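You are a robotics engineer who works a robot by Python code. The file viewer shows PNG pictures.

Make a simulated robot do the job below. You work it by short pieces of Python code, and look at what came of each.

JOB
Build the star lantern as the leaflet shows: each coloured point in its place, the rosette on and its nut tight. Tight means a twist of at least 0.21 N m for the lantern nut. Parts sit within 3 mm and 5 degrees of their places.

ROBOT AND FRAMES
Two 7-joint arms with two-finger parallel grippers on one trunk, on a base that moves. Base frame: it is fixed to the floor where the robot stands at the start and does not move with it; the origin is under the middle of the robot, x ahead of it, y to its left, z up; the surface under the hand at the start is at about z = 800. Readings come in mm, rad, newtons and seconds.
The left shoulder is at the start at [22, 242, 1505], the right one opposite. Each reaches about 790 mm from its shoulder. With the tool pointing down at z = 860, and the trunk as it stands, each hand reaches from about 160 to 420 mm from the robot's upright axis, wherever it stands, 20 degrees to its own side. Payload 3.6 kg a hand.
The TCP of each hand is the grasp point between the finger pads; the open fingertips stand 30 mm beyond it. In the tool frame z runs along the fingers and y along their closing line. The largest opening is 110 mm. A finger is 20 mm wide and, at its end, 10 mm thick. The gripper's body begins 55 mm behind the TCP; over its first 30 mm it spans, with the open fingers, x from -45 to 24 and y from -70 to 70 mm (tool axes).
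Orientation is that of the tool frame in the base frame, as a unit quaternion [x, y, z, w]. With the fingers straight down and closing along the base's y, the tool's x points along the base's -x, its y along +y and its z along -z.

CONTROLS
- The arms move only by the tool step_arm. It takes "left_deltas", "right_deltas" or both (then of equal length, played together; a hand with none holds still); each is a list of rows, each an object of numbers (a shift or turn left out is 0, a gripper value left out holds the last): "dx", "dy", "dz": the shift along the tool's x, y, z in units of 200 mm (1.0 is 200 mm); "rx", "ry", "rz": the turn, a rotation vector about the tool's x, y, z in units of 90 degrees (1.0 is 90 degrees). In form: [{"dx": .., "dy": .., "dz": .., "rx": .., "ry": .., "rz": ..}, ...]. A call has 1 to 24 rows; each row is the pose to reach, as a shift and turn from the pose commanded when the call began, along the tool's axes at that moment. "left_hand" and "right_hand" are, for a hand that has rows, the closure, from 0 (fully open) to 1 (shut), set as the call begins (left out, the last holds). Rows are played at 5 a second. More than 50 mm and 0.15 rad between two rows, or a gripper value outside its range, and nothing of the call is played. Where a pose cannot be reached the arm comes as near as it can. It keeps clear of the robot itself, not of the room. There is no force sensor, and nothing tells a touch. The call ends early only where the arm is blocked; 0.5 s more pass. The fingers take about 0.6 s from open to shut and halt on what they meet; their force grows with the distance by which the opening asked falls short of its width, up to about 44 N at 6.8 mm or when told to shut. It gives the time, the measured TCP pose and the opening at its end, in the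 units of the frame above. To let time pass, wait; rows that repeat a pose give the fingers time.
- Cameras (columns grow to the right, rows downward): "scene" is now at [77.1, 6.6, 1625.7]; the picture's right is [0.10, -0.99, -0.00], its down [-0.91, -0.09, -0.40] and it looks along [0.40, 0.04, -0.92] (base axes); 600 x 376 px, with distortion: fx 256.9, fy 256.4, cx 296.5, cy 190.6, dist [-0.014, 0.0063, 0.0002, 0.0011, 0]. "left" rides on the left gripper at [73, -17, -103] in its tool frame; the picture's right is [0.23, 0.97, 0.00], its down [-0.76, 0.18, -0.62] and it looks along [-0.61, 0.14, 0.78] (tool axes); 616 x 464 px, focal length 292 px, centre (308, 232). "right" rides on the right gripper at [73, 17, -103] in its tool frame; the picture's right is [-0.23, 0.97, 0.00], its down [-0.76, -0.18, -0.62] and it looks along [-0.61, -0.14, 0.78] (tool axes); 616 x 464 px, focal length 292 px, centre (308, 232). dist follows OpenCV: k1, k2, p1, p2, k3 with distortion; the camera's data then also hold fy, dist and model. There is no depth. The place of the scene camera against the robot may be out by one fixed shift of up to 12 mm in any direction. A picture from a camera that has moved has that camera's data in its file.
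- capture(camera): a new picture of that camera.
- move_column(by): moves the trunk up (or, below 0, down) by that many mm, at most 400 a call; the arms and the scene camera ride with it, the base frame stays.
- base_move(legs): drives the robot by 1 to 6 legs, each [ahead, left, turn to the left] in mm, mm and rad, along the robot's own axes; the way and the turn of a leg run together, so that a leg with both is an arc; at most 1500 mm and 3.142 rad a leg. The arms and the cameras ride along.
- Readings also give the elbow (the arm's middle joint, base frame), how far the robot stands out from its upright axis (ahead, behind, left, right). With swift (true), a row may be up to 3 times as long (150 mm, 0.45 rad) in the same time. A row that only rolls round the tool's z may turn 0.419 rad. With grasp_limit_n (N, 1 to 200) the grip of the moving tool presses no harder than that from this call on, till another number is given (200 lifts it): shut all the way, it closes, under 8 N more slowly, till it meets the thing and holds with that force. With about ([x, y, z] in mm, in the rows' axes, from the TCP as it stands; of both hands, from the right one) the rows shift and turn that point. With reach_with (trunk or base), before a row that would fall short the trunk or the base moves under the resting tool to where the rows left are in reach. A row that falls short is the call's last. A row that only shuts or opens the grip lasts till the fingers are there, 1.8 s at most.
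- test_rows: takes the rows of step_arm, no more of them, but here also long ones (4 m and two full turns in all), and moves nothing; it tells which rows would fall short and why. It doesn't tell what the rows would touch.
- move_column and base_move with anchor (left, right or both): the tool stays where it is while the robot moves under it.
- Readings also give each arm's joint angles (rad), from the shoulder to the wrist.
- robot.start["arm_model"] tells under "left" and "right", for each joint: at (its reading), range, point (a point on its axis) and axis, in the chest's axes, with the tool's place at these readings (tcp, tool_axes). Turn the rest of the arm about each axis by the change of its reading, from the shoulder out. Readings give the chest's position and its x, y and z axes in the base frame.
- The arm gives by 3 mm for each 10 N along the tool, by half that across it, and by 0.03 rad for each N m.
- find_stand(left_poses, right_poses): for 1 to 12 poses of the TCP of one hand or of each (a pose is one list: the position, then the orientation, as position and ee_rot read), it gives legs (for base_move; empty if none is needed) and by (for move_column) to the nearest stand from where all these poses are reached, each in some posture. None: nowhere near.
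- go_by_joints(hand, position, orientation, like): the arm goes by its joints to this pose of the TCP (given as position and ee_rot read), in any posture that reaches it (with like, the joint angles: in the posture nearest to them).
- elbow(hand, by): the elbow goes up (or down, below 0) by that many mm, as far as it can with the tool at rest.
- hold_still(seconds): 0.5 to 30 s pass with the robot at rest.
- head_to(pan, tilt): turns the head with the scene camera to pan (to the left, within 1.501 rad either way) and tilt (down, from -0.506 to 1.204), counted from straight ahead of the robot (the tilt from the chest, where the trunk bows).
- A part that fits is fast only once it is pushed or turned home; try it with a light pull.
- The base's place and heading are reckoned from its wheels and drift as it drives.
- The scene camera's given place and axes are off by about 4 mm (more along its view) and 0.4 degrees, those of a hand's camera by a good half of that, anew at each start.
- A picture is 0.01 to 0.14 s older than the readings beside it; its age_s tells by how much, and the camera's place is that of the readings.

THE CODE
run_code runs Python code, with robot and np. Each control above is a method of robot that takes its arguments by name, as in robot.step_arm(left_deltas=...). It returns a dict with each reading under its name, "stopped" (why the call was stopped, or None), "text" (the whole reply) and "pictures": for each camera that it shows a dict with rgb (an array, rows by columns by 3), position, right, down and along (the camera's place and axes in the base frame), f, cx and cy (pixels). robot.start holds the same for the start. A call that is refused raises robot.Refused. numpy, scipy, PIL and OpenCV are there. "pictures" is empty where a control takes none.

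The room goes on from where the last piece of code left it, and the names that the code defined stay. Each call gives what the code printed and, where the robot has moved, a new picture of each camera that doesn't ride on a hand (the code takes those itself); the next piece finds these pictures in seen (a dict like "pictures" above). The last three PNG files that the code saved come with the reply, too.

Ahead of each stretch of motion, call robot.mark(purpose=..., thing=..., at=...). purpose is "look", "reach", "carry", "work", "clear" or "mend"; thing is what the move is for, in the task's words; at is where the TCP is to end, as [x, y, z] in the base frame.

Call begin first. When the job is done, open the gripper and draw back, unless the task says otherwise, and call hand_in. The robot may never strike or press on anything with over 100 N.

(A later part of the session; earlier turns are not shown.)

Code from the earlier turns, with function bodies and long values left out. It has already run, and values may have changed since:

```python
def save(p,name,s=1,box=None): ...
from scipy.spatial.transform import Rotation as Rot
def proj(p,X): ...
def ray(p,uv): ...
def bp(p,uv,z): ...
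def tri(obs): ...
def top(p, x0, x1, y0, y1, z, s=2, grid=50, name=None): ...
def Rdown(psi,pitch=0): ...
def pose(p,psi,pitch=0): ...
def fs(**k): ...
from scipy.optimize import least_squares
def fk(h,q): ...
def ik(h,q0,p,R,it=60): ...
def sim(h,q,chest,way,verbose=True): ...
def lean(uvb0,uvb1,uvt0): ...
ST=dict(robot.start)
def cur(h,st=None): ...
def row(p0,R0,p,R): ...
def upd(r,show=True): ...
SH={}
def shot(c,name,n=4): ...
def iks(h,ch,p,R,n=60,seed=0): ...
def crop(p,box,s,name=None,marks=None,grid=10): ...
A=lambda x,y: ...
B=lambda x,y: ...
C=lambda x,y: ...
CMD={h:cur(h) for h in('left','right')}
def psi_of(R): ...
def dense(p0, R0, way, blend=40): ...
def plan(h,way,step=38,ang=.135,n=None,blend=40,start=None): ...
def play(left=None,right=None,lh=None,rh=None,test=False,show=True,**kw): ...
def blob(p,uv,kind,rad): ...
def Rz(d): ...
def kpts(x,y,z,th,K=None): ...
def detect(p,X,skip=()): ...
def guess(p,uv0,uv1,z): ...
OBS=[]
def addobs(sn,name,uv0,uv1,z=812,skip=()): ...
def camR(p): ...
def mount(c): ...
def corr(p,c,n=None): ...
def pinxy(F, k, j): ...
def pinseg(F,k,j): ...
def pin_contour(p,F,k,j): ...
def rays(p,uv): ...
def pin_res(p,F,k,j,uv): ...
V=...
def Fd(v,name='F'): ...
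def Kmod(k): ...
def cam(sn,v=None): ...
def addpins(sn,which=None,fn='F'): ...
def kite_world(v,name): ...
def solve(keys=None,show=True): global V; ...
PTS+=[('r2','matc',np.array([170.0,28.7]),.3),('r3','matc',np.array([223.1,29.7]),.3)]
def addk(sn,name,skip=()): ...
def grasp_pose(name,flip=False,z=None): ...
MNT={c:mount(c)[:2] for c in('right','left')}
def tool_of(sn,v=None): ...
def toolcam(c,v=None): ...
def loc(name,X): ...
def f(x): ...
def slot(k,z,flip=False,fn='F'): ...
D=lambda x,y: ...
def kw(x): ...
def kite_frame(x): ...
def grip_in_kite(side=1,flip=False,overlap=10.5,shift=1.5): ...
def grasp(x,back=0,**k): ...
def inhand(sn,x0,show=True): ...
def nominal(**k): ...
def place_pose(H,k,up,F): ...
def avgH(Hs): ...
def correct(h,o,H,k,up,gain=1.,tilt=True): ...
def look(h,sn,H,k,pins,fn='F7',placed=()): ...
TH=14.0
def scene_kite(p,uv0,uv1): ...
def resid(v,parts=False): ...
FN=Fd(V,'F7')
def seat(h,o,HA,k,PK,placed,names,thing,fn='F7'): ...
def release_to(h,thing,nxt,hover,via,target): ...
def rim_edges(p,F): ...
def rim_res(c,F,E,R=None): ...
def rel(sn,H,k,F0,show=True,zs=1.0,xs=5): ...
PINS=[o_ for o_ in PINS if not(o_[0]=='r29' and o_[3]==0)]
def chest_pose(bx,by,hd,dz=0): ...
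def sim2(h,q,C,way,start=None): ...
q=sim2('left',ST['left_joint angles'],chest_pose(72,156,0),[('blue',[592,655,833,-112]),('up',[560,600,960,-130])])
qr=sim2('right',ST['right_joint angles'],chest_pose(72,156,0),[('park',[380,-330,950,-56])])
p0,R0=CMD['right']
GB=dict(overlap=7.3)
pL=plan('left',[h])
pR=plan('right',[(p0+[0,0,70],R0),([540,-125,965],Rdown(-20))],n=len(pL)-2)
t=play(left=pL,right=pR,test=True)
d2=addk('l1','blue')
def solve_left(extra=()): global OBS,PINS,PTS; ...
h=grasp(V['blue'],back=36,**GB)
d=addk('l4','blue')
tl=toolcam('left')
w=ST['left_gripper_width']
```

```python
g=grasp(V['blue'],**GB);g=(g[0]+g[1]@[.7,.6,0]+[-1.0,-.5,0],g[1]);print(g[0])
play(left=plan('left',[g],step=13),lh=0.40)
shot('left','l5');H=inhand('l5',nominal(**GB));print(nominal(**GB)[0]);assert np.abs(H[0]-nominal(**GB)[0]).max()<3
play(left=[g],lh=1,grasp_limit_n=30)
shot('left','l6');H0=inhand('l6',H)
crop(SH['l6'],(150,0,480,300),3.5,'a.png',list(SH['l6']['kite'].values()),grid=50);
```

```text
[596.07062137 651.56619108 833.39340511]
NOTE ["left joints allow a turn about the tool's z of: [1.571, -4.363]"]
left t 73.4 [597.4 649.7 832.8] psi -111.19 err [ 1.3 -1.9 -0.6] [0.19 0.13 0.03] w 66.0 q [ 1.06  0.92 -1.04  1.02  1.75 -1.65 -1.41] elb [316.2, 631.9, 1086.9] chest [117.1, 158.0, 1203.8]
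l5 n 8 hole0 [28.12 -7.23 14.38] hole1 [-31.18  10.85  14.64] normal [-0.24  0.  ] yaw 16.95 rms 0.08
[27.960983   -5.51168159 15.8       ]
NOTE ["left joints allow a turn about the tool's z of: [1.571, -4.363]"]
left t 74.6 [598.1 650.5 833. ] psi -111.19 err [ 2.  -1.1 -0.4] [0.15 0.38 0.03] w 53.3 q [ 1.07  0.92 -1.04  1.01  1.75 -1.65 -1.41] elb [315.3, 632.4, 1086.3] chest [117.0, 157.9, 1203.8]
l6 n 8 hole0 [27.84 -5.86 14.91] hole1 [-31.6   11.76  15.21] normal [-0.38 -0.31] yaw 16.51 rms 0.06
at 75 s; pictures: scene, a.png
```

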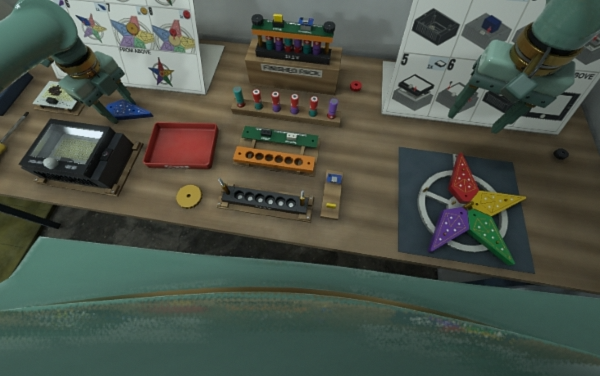

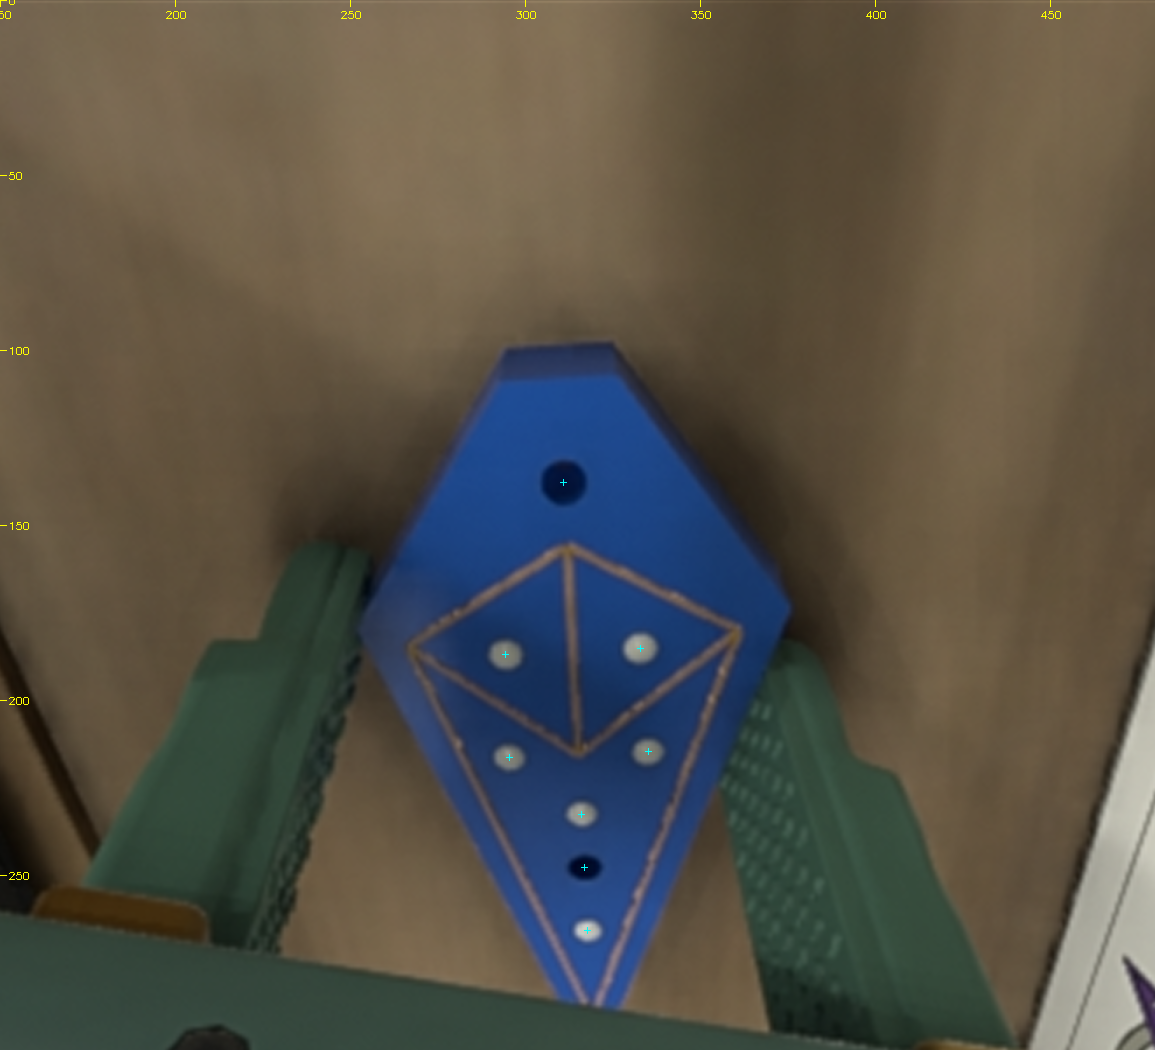

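```python
p0,R0=CMD['left']
tgt=place_pose(H0,4,26,FN);print(tgt[0],psi_of(tgt[1]))
pl=plan('left',[(p0+[0,0,60],R0),([575,560,940],Rdown(-160)),([555,380,940],Rdown(-215)),([540,185,930],Rdown(-272))],blend=40,ang=.14)
t=play(left=pl,test=True);print(len(pl),t);assert 'every row' in t
robot.mark(purpose='carry',thing='blue point',at=list(place_pose(H0,4,0,FN)[0]))
play(left=pl)
shot('left','l7');H=inhand('l7',H0)
assert 51<ST['left_gripper_width']<55.5
r=upd(robot.base_move(legs=[[0,0,-0.61]]));print(r['text'][-300:])
shot('left','l8');H=inhand('l8',H0);shot('right','r32')
save(SH['l8'],'a.png',2);save(SH['r32'],'b.png',2)
```

```text
[ 435.81231739 -114.28595744  868.20290517] 51.99502075663137
23 every row is in reach
NOTE ["left joints allow a turn about the tool's z of: [0.349, -6.283]"]
left t 79.6 [539.4 185.3 929.5] psi 88.06 err [-0.6  0.3 -0.5] [-0.24 -0.08  0.06] w 53.3 q [ 1.2   0.22 -1.18  1.59  1.91 -2.29 -2.7 ] elb [414.3, 439.3, 1059.3] chest [117.2, 157.9, 1203.8]
l7 n 8 hole0 [27.76 -5.79 14.92] hole1 [-31.67  11.9   15.14] normal [-0.27 -0.19] yaw 16.58 rms 0.11
t 81.6 stopped None base [69.8, 159.2, -0.631] chest [107.5, 129.9, 1203.6]
  left [467.8 -94.4 927.8] psi 52.57 z [-0.004  0.    -1.   ] w 53.3 q [1.204, 0.223, -1.178, 1.588, 1.906, -2.288, -2.702] elb [517.4, 187.8, 1063.0]
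  right [ 285.  -344.2  964.2] psi -55.54 z [ 0.003  0.001 -1.   ] w 67.1 q [1.864, 0.949, -1.93, 1.855, -2.009, 1.576, -2.381] elb [6.7, -389.3, 1222.7]
222.7]
trunk travel left (down, up): [-317.0, 446.0]
robot x, y, heading: [69.8, 159.2, -0.631]
stands out: [529.0, 295.0, 352.0, 553.0]
chest position: [107.5, 129.9, 1203.6]
chest axes: [[0.8021, -0.5821, -0.1332], [0.5874, 0.8093, 0.0003], [0.1076, -0.0785, 0.9911]]
head pan, tilt: [0.103, 1.157]
l8 n 8 hole0 [27.62 -5.71 15.16] hole1 [-31.79  12.03  15.36] normal [-0.47 -0.92] yaw 16.63 rms 0.14
at 82 s; pictures: scene, a.png, b.png
```

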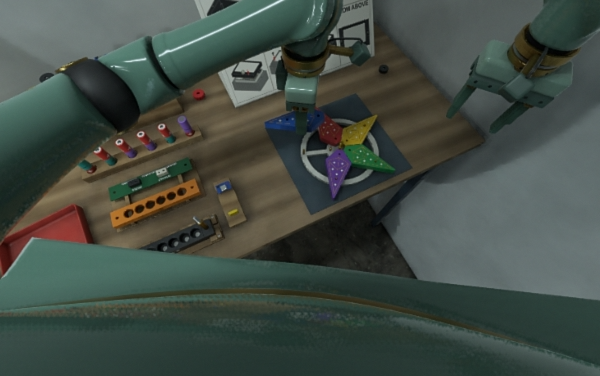

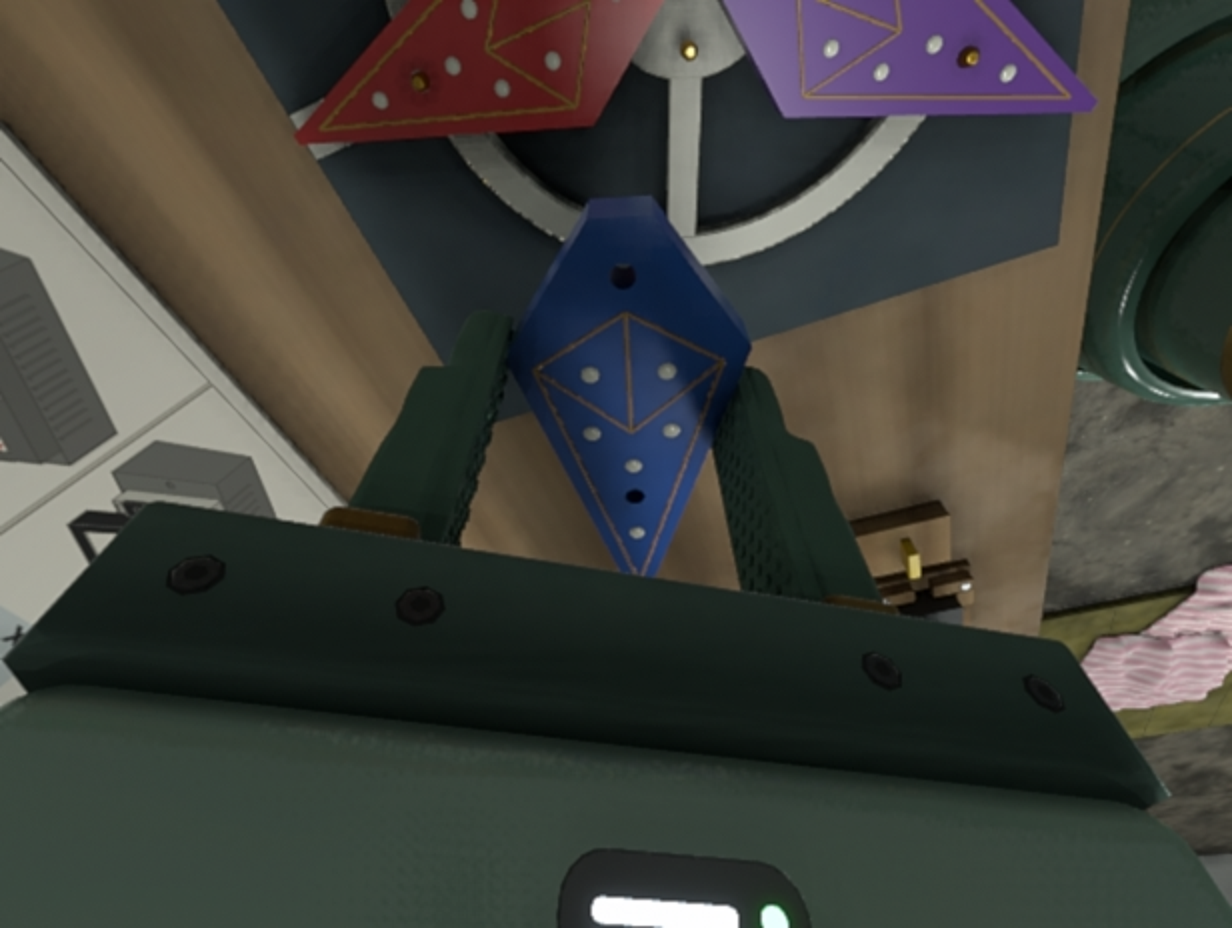

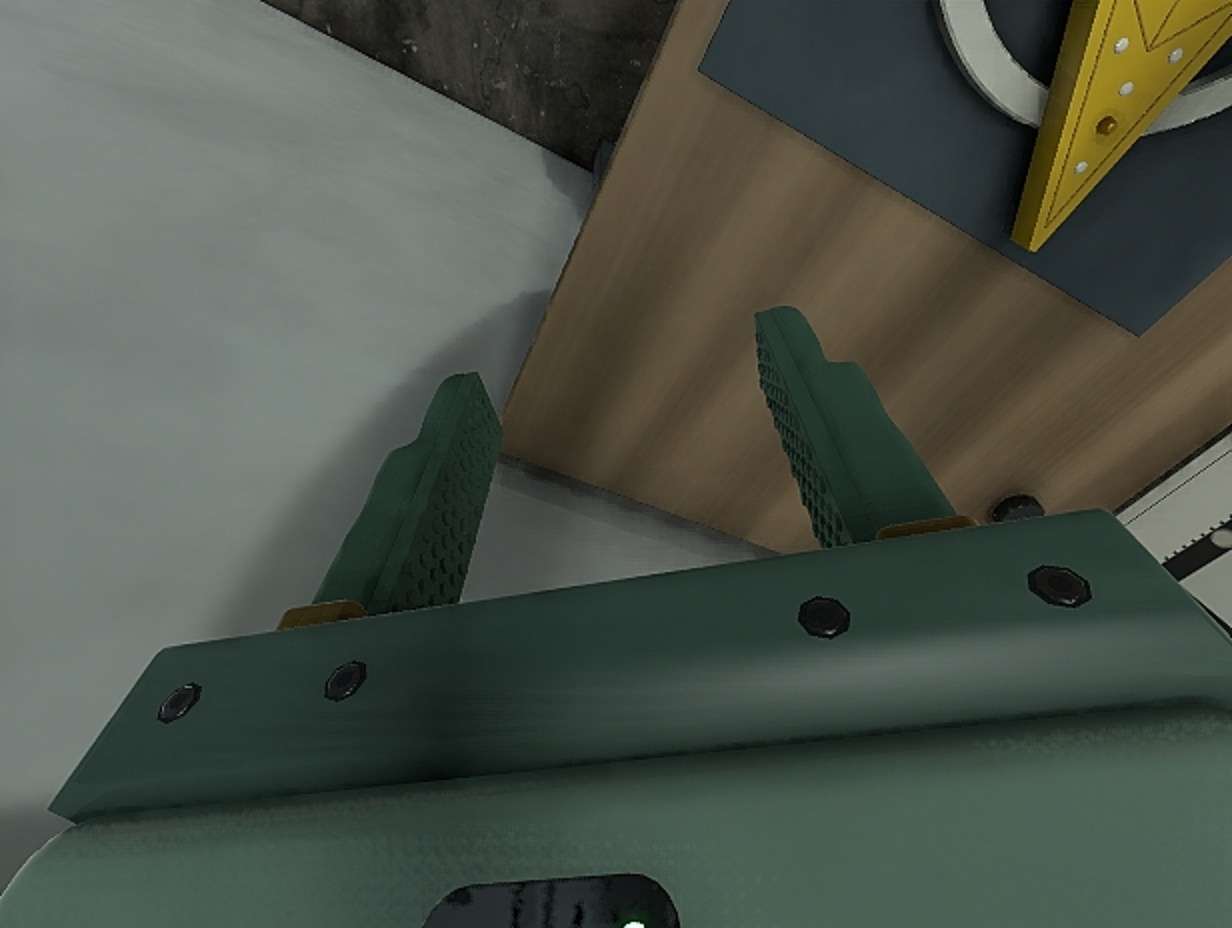

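```python
CMD={h:cur(h) for h in('left','right')}
def refind(sn,obs,F0):
    c=corr(SH[sn],V[SH[sn]['cam']]);K=Kmod(V['K'])
    def r(x):
        F={**F0,'x':x[0],'y':x[1],'th':x[2]}
        return np.concatenate([proj(c,kpts(*pinxy(F,k,0),F['z']+TH,F['th']-72*k,K)[i])-uv for k,i,uv in obs])
    s=least_squares(r,[F0['x'],F0['y'],F0['th']]);print(s.x,s.fun.round(1));return s.x
V['FB']=refind('l8',[(3,7,(503.6,36.2)),(0,7,(189.6,49.8))],FN)
def placed_obs(sn,F,PL):
    p=SH[sn];p['placed']={};ms=[]
    for kk,skip in PL:
        d=detect(corr(p,V[p['cam']]),kpts(*pinxy(F,kk,0),F['z']+TH,F['th']-72*kk,Kmod(V['K'])),skip=(0,1)+tuple(skip))
        if d:p['placed'][kk]=d;ms+=list(d.values())
    return ms
PL=[(0,()),(3,())]
print(len(placed_obs('l8',Fd(V,'FB'),PL)));o=rel('l8',H0,4,Fd(V,'FB'))
V['FB']=np.array([o['F'][k] for k in('x','y','th')]);FB=Fd(V,'FB')
h=place_pose(H0,4,27,FB);print(h[0],psi_of(h[1]))
pl=plan('left',[(h[0]+[2,1,22],h[1]),h],blend=20,step=25);t=play(left=pl,test=True);print(len(pl),t);assert 'every row' in t
robot.mark(purpose='carry',thing='blue point',at=list(place_pose(H0,4,11,FB)[0]))
play(left=pl)
H=look('left','l9',H0,4,[],fn='FB',placed=PL);HA=avgH([H,H0]);o=rel('l9',HA,4,FB)
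```

```text
[ 413.71587688 -163.47698008   -4.3355931 ] [-1.7 -0.5  1.8 -0.4]
8
hole bottoms minus pin feet [31.96 21.7  85.73] [30.59 22.24 85.27] normal [0.6  0.22]
frame shift [ 0.22 -0.16  2.9  -0.06 -0.01  0.01] nE 28 rms 0.6 tool-cmd [-1.   -1.42  2.81] read-cmd [0. 0. 0.]
[ 435.13987963 -117.92932153  869.20290517] 51.09813010170396
4 every row is in reach
NOTE ["left joints allow a turn about the tool's z of: [0.175, -5.934]"]
left t 82.8 [ 433.8 -119.1  870.6] psi 50.82 err [-1.3 -1.2  1.4] [-0.11 -0.03 -0.27] w 53.3 q [ 1.09  0.1  -1.2   1.47  1.67 -2.18 -2.81] elb [483.6, 166.3, 1023.8] chest [107.6, 130.0, 1203.6]
l9 n 8 hole0 [27.39 -5.73 15.41] hole1 [-32.    12.04  15.67] normal [-0.61 -1.2 ] yaw 16.65 rms 0.15
l9 pins [(3, 0), (3, 1), (0, 2)]
hole bottoms minus pin feet [-1.07 -1.38 28.12] [-0.82 -1.49 28.25] normal [ 0.23 -0.22]
frame shift [0.66 1.33 0.61 0.05 0.06 0.04] nE 28 rms 1.27 tool-cmd [-0.39 -0.38  2.04] read-cmd [-1.34 -1.17  1.4 ]
at 83 s; pictures: scene, a.png
```

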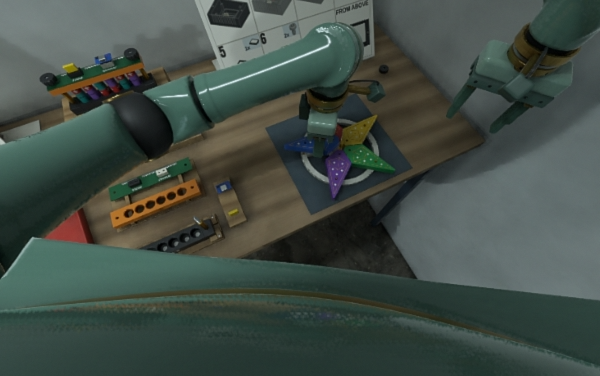

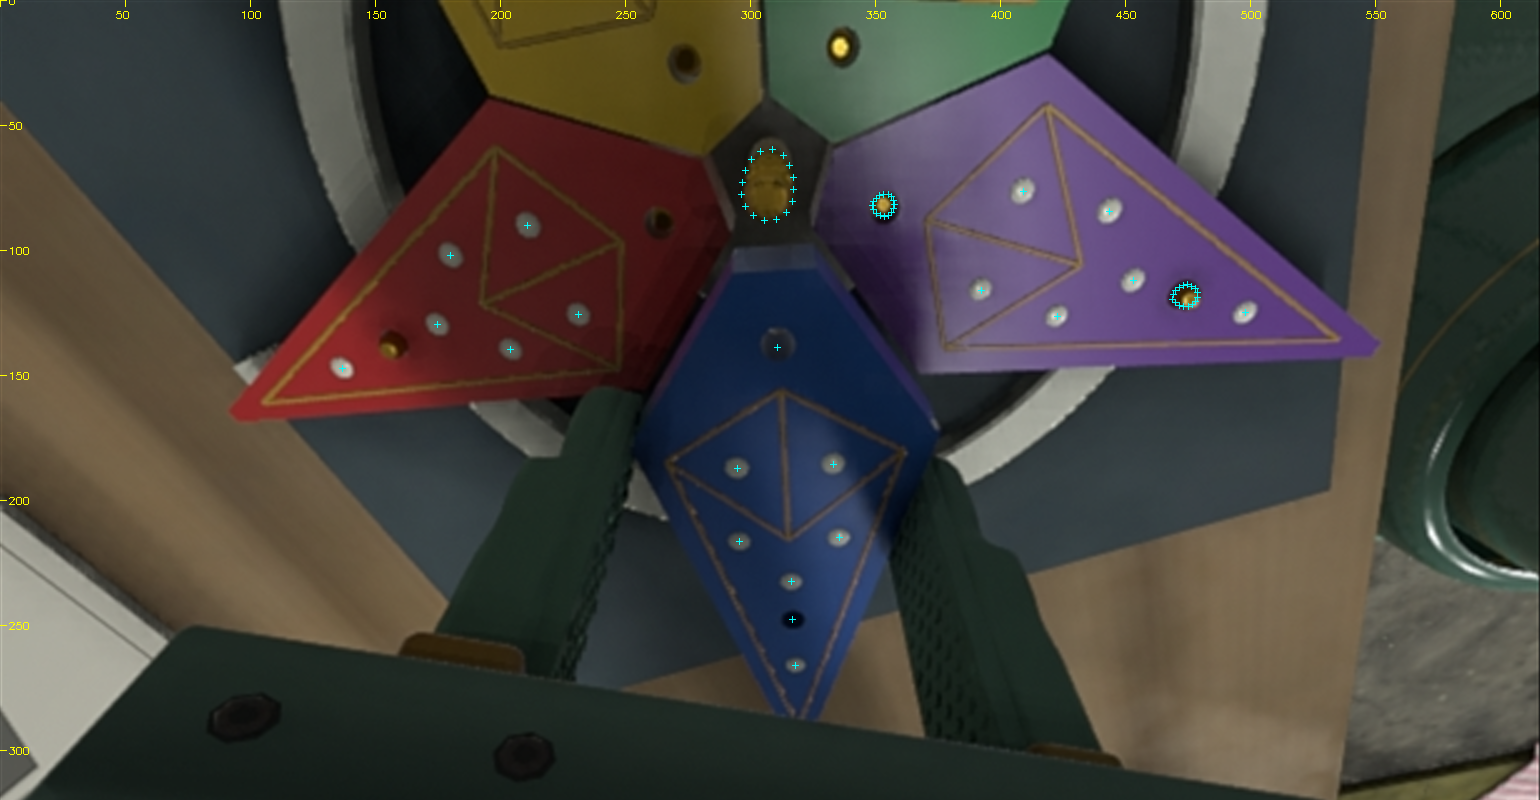

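```python
PINS=[o_ for o_ in PINS if o_[0]!='l9']
def addpins(sn,which=None,fn='F'):
    p=cam(sn);F=Fd(V,fn);ms=[]
    for k,j in which or []:
        c=pin_contour(p,F,k,j)
        if c is not None: PINS.append((sn,fn,k,j,c));ms+=list(c)
    return ms
print({i:(SH['l9']['kite'][i]-SH['l6']['kite'][i]).round(2) for i in range(8)})
HA=avgH([inhand('l6',H0),inhand('l7',H0)])
o=rel('l9',HA,4,FB,zs=2)
play(left=plan('left',[correct('left',o,HA,4,20,gain=.8)],step=6))
H=look('left','l10',HA,4,[],fn='FB',placed=PL);o=rel('l10',HA,4,FB,zs=2)
```

```text
{0: array([-0.21,  0.8 ]), 1: array([-0.01,  0.06]), 2: array([0.28, 0.47]), 3: array([0.32, 0.09]), 4: array([0.45, 0.26]), 5: array([0.28, 0.08]), 6: array([0.45, 0.04]), 7: array([0.28, 0.15])}
l6 n 8 hole0 [27.84 -5.86 14.91] hole1 [-31.6   11.76  15.21] normal [-0.38 -0.31] yaw 16.51 rms 0.06
l7 n 8 hole0 [27.76 -5.79 14.92] hole1 [-31.67  11.9   15.14] normal [-0.27 -0.19] yaw 16.58 rms 0.11
hole bottoms minus pin feet [-1.07 -1.55 28.31] [-0.79 -1.67 28.46] normal [-0.3  -0.02]
frame shift [0.76 1.28 0.67 0.04 0.05 0.01] nE 29 rms 0.37 tool-cmd [-0.33 -0.4   2.05] read-cmd [-1.34 -1.17  1.4 ]
move [ 0.88  1.3  -8.39] [-0.03  0.3   0.28]
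NOTE ["left joints allow a turn about the tool's z of: [0.175, -5.934]"]
left t 83.9 [ 435.2 -117.8  861.7] psi 51.44 err [-0.8 -1.2  0.9] [-0.09 -0.33  0.06] w 53.3 q [ 1.07  0.11 -1.2   1.46  1.64 -2.16 -2.83] elb [478.6, 165.6, 1023.1] chest [107.7, 130.1, 1203.6]
l10 n 8 hole0 [27.99 -5.86 14.36] hole1 [-31.41  11.88  14.93] normal [-0.88 -1.09] yaw 16.62 rms 0.12
hole bottoms minus pin feet [ 0.79 -0.36 19.13] [ 0.53 -0.26 19.27] normal [-0.24 -0.04]
frame shift [-0.08  1.35  2.04  0.15  0.07 -0.06] nE 26 rms 0.38 tool-cmd [-0.48 -0.29  2.62] read-cmd [-0.82 -1.17  0.88]
at 84 s; pictures: scene, a.png
```

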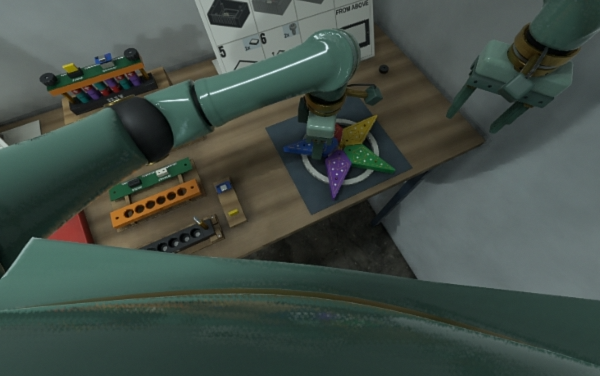

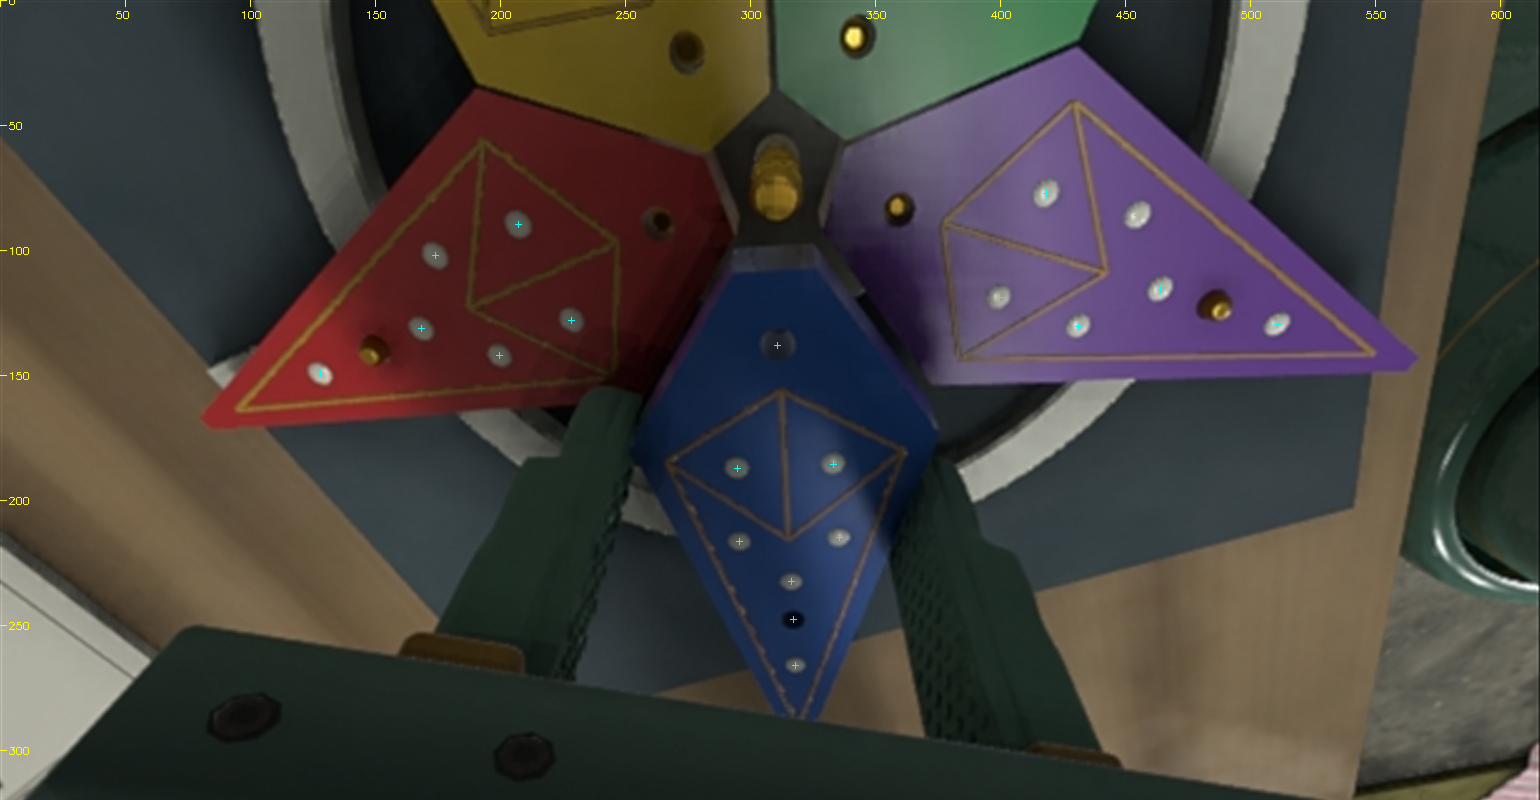

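```python
play(left=plan('left',[correct('left',o,HA,4,10.3,gain=.9,tilt=False)],step=4.5))
H=look('left','l11',HA,4,[],fn='FB',placed=PL);o=rel('l11',HA,4,FB,zs=2)
print({i:(SH['l11']['kite'][i]-SH['l10']['kite'][i]).round(2) for i in SH['l11']['kite']})
crop(SH['l11'],(200,20,430,290),5,'b.png',grid=50);
```

```text
move [-0.61  0.28 -8.9 ] [ 0.    0.   -0.26]
NOTE ["left joints allow a turn about the tool's z of: [0.0, -5.934]"]
left t 84.7 [ 434.2 -118.2  854.4] psi 51.44 err [-1.2 -1.8  2.5] [-0.09 -0.33  0.32] w 53.3 q [ 1.05  0.1  -1.21  1.44  1.61 -2.14 -2.86] elb [475.7, 168.2, 1022.3] chest [107.7, 130.1, 1203.6]
l11 n 8 hole0 [27.97 -5.86 14.41] hole1 [-31.43  11.89  14.96] normal [-0.85 -1.06] yaw 16.64 rms 0.14
hole bottoms minus pin feet [ 0.17 -0.22 10.67] [-0.05 -0.14 10.84] normal [-0.3  -0.04]
frame shift [ 1.33  0.48  2.12  0.12  0.07 -0.03] nE 28 rms 0.37 tool-cmd [ 0.92 -1.3   3.16] read-cmd [-1.21 -1.85  2.49]
{0: array([-0.15,  0.03]), 1: array([-0.03, -0.02]), 2: array([ 0.04, -0.03]), 3: array([0.01, 0.02]), 4: array([-0.01, -0.03]), 5: array([ 0.02, -0.01]), 6: array([-0.01,  0.  ]), 7: array([-0.01,  0.02])}
at 85 s; pictures: scene, a.png, b.png
```

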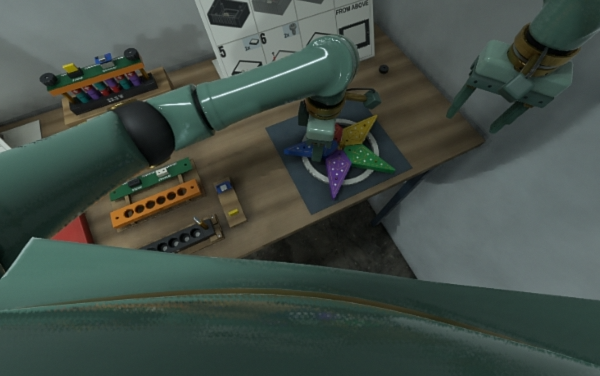

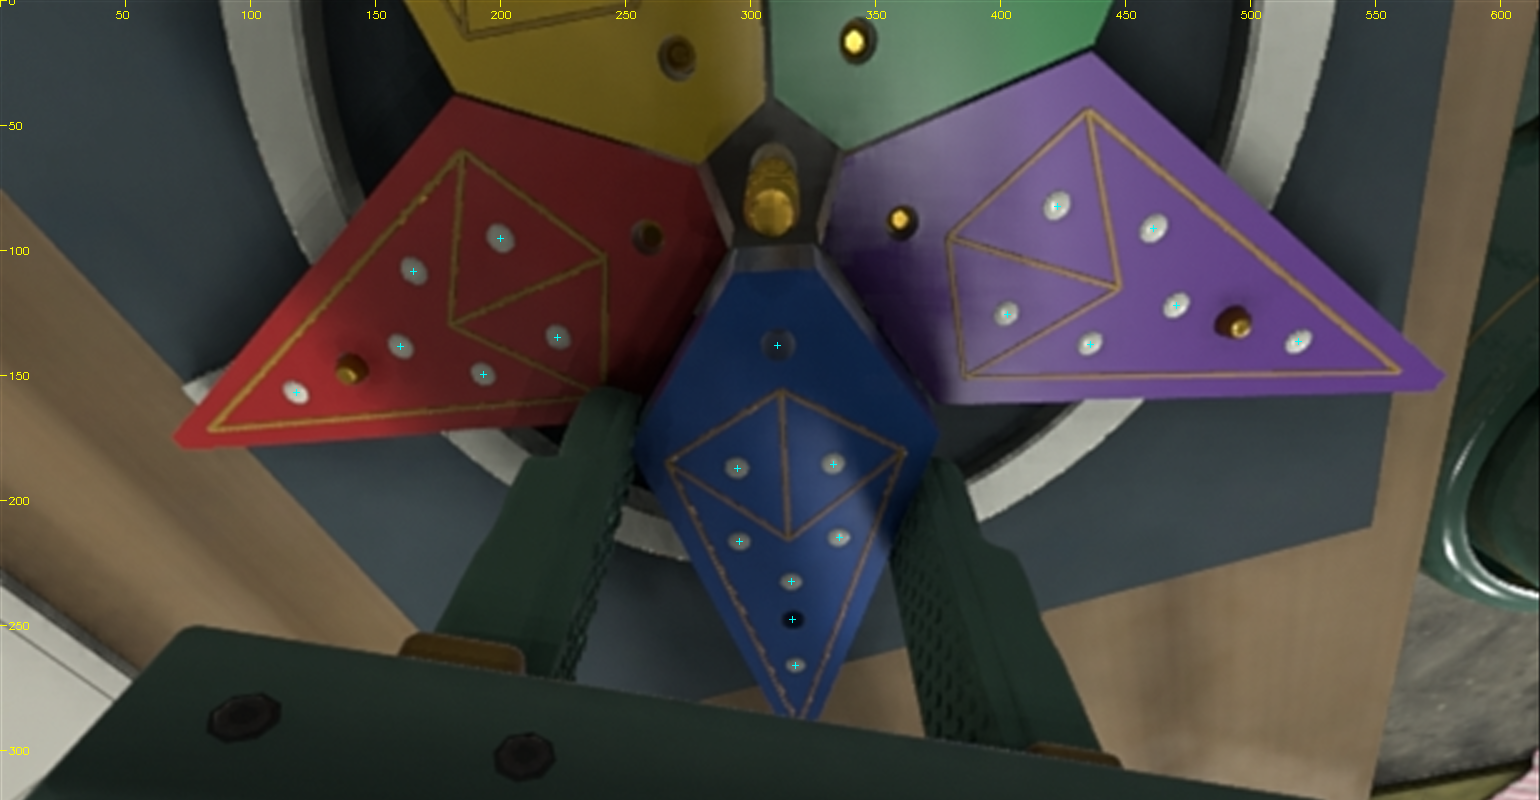

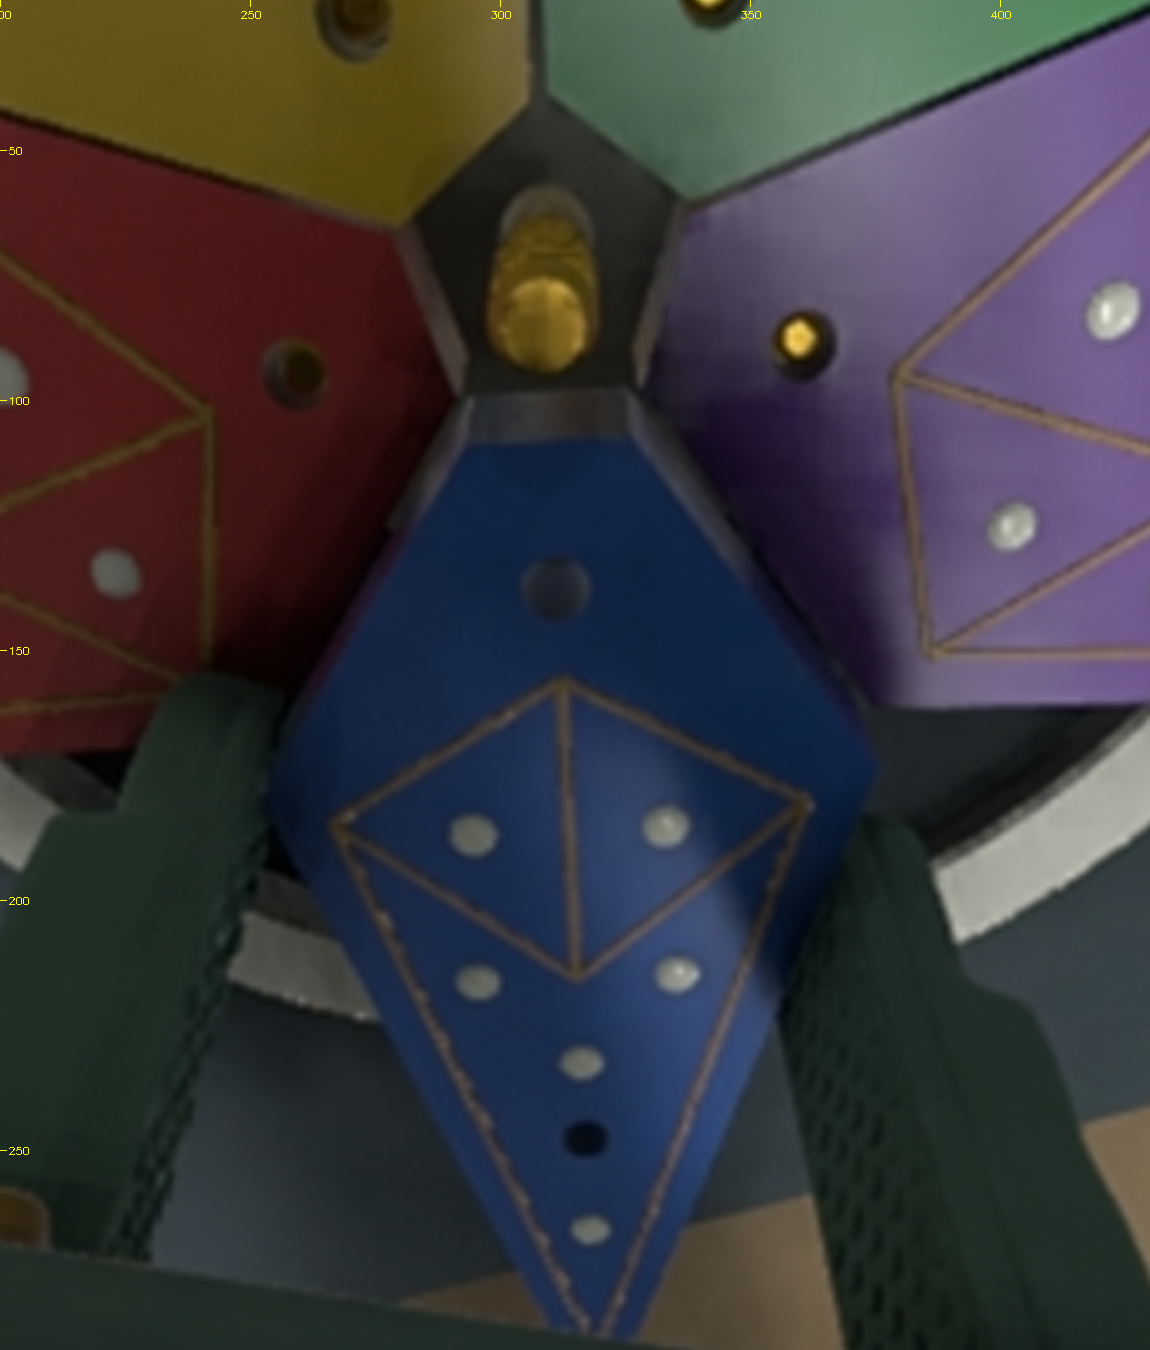

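```python
p0,R0=CMD['left']
play(left=[(p0+[0,0,-2],R0)])
H=look('left','l12',HA,4,[],fn='FB',placed=PL);o=rel('l12',HA,4,FB,zs=2)
robot.mark(purpose='clear',thing='blue point',at=list(p0))
play(left=[(p0+[0,0,-1],R0)],lh=0.42)
H=look('left','l13',(HA[0]+[0,0,9],HA[1]),4,[],fn='FB',placed=PL);o=rel('l13',H,4,FB,zs=2)
```

```text
NOTE ["left joints allow a turn about the tool's z of: [0.0, -5.934]"]
left t 85.4 [ 435.  -116.2  854.1] psi 51.08 err [-0.4  0.2  4.2] [-0.3  -0.43 -0.04] w 53.3 q [ 1.05  0.11 -1.2   1.45  1.61 -2.13 -2.87] elb [473.1, 171.4, 1018.2] chest [107.5, 130.3, 1203.7]
l12 n 8 hole0 [28.01 -5.89 14.33] hole1 [-31.39  11.87  14.9 ] normal [-0.85 -1.01] yaw 16.64 rms 0.13
hole bottoms minus pin feet [-0.01  0.04 10.41] [ 0.35 -0.11 10.49] normal [-0.27  0.03]
frame shift [ 1.51  1.18  2.13  0.25  0.24 -0.09] nE 28 rms 0.6 tool-cmd [ 1.1  -0.39  4.86] read-cmd [-0.41  0.15  4.19]
NOTE ["left joints allow a turn about the tool's z of: [0.0, -5.934]"]
left t 86.1 [ 434.5 -116.6  854.1] psi 51.18 err [-0.9 -0.2  3.2] [-0.55 -0.42  0.06] w 64.2 q [ 1.05  0.11 -1.21  1.45  1.6  -2.13 -2.86] elb [473.1, 171.4, 1018.2] chest [107.3, 130.4, 1203.7]
l13 n 8 hole0 [27.83 -5.97 24.66] hole1 [-31.56  11.81  25.21] normal [-0.9  -1.23] yaw 16.67 rms 0.10
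hole bottoms minus pin feet [-0.34 -0.41  0.89] [-0.37 -0.41  0.4 ] normal [0.93 0.11]
frame shift [0.17 1.22 1.1  0.12 0.08 0.15] nE 30 rms 0.6 tool-cmd [-0.48 -0.57  2.93] read-cmd [-0.91 -0.25  3.19]
at 86 s; pictures: scene, a.png
```

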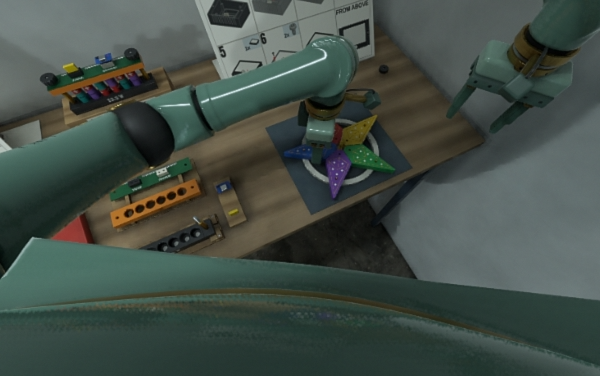

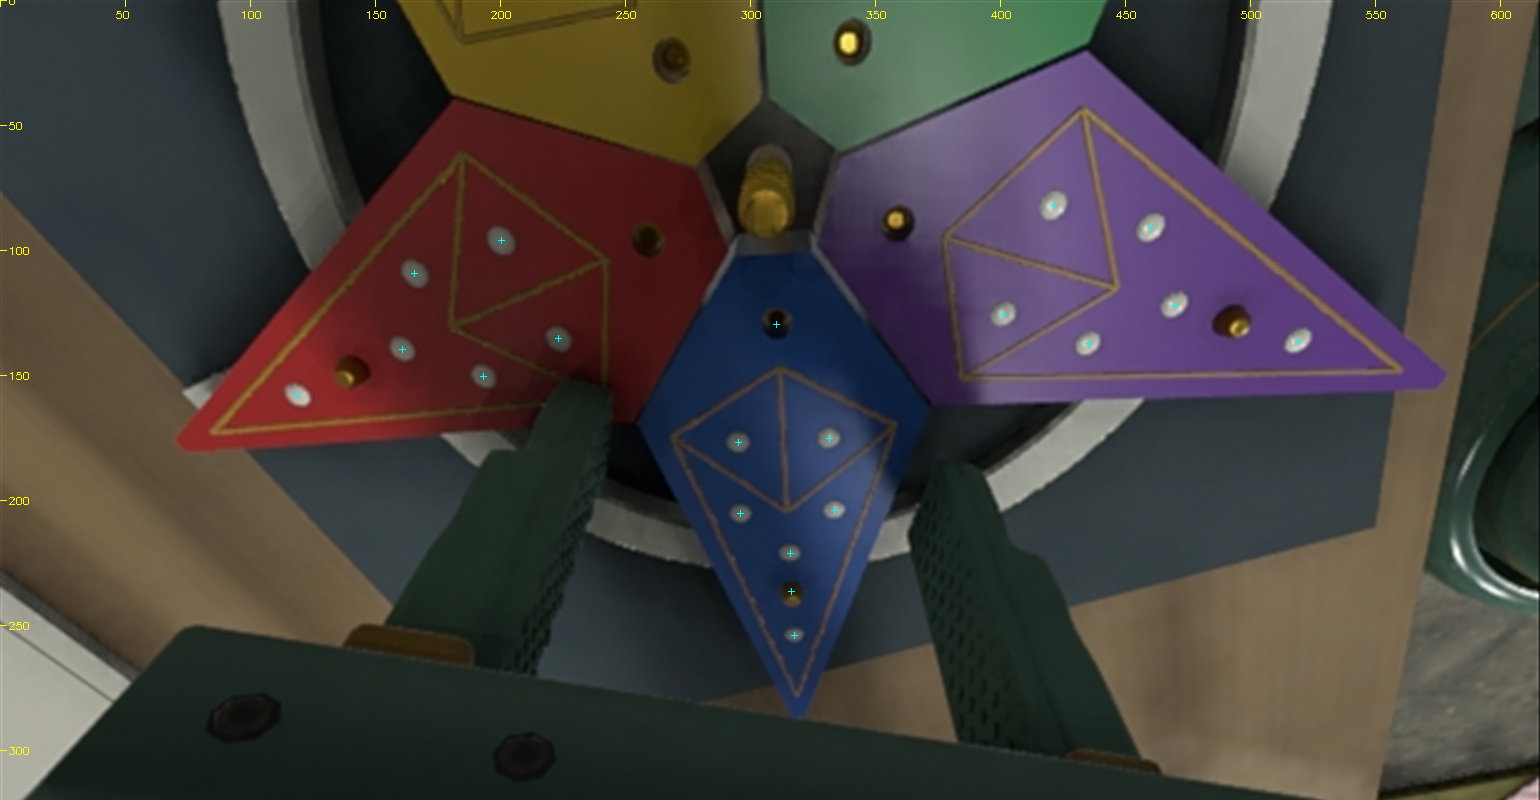

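```python
q=sim2('left',ST['left_joint angles'],chest_pose(70,159,-36),[('up',[490,170,930,-255])],start=-309)
q=sim2('left',q,chest_pose(70,159,-1),[('ros',[385,421,880,-230]),('ros',[385,421,830,-230]),('up',[420,400,925,-210]),('up',[510,150,925,-150])],start=-220)
p0,R0=CMD['left']
robot.mark(purpose='reach',thing='rosette',at=[385,421,830])
pl=plan('left',[(p0+[0,0,55],R0),([495,165,930],Rdown(-262))],blend=35);t=play(left=pl,test=True);print(len(pl),t);assert 'every row' in t
play(left=pl,lh=0.28)
r=upd(robot.base_move(legs=[[0,0,0.6]]));CMD={h:cur(h) for h in('left','right')}
shot('left','l14');shot('right','r33');shot('scene','s33');save(SH['l14'],'a.png',2.5,(0,0,616,320));crop(SH['s33'],(380,120,560,280),7,'b.png');
```

```text
up [ 0.98  1.1  -1.1   2.36  1.91 -2.04 -1.97] err 0.0 elbow [ 529.  457. 1105.]
   ros [ 0.78  1.15 -1.09  2.37  1.66 -1.89 -2.26] err 0.0 elbow [ 245.  674. 1090.]
   ros [ 0.66  1.1  -1.11  2.27  1.48 -1.77 -2.36] err 0.0 elbow [ 238.  666. 1067.]
   up [ 0.98  1.04 -1.09  2.31  1.91 -2.07 -1.79] err 0.0 elbow [ 286.  656. 1095.]
   up [ 1.32  0.19 -1.39  1.61  1.91 -2.08 -0.53] err 0.0 elbow [ 430.  427. 1092.]
10 every row is in reach
NOTE ["left joints allow a turn about the tool's z of: [1.222, -5.061]"]
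left t 88.6 [495.5 165.9 932.3] psi 97.86 err [0.5 0.9 2.3] [-0.31 -0.18 -0.13] w 79.3 q [ 1.    1.11 -1.1   2.36  1.91 -2.02 -2.11] elb [530.9, 451.9, 1111.5] chest [107.7, 130.0, 1203.6]
t 90.5 stopped None base [69.3, 160.0, 0.004] chest [116.9, 159.1, 1202.6]
  left [410.6 413.6 932.5] psi 133.69 z [ 0.007 -0.003 -1.   ] w 79.3 q [1.007, 1.112, -1.101, 2.36, 1.913, -2.025, -2.11] elb [268.9, 664.4, 1107.4]
  right [ 538.4 -122.2  964.5] psi -19.7 z [ 0.     0.002 -1.   ] w 67.1 q [1.864, 0.946, -1.93, 1.854, -2.009, 1.578, -2.381] elb [341.6, -319.7, 1226.0]
at 90 s; pictures: scene, a.png, b.png
```

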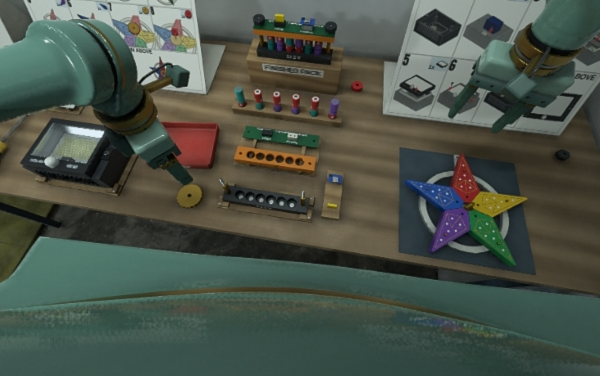

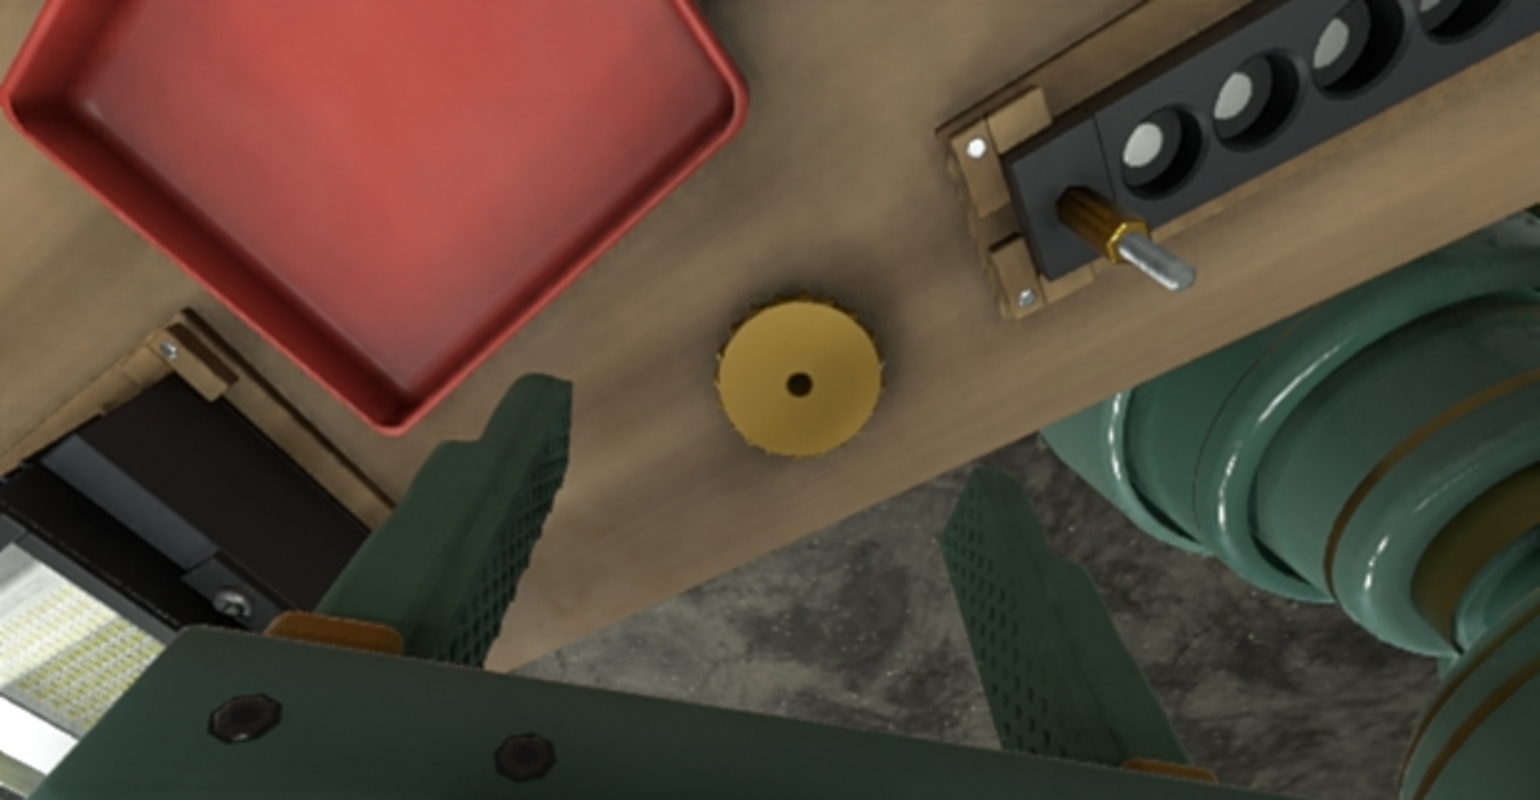

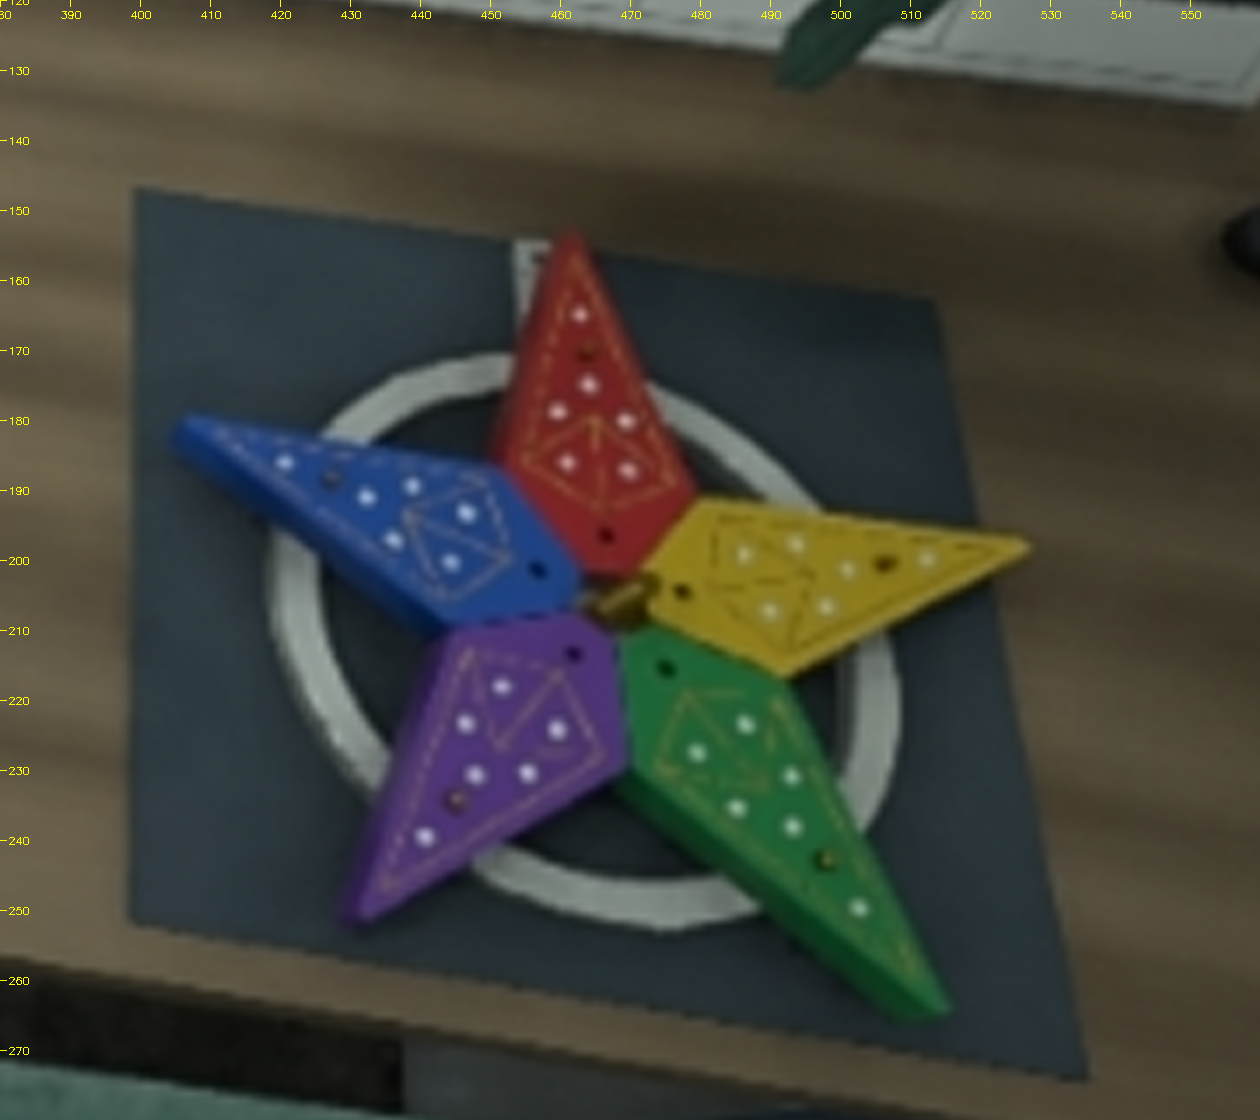

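```python
c14=corr(SH['l14'],V['left']);b=blob(c14,(319.6,153.6),'hole',5);print(b);RO=bp(c14,b[0],810);print(RO)
h=(np.array([RO[0],RO[1],866]),Rdown(130));h=(h[0]-h[1]@[.3,-.9,0],h[1])
play(left=plan('left',[(h[0]+[0,0,25],h[1]),h],step=25,blend=15),lh=0.3)
shot('left','l15');crop(SH['l15'],(210,90,410,260),7,'a.png');crop(SH['l14'],(275,105,365,195),12,'b.png');
```

```text
(array([319.40118177, 153.44932028]), np.float64(4.876061946865788))
[385.561306   420.33977998 810.        ]
NOTE ["left joints allow a turn about the tool's z of: [0.698, -5.236]"]
left t 91.8 [383.3 421.6 866.8] psi 130.20 err [-1.4  1.6  0.8] [-0.15 -0.31  0.2 ] w 76.7 q [ 0.78  1.14 -1.13  2.35  1.6  -1.84 -2.28] elb [238.9, 673.8, 1085.6] chest [116.7, 158.4, 1203.4]
at 92 s; pictures: scene, a.png, b.png
```

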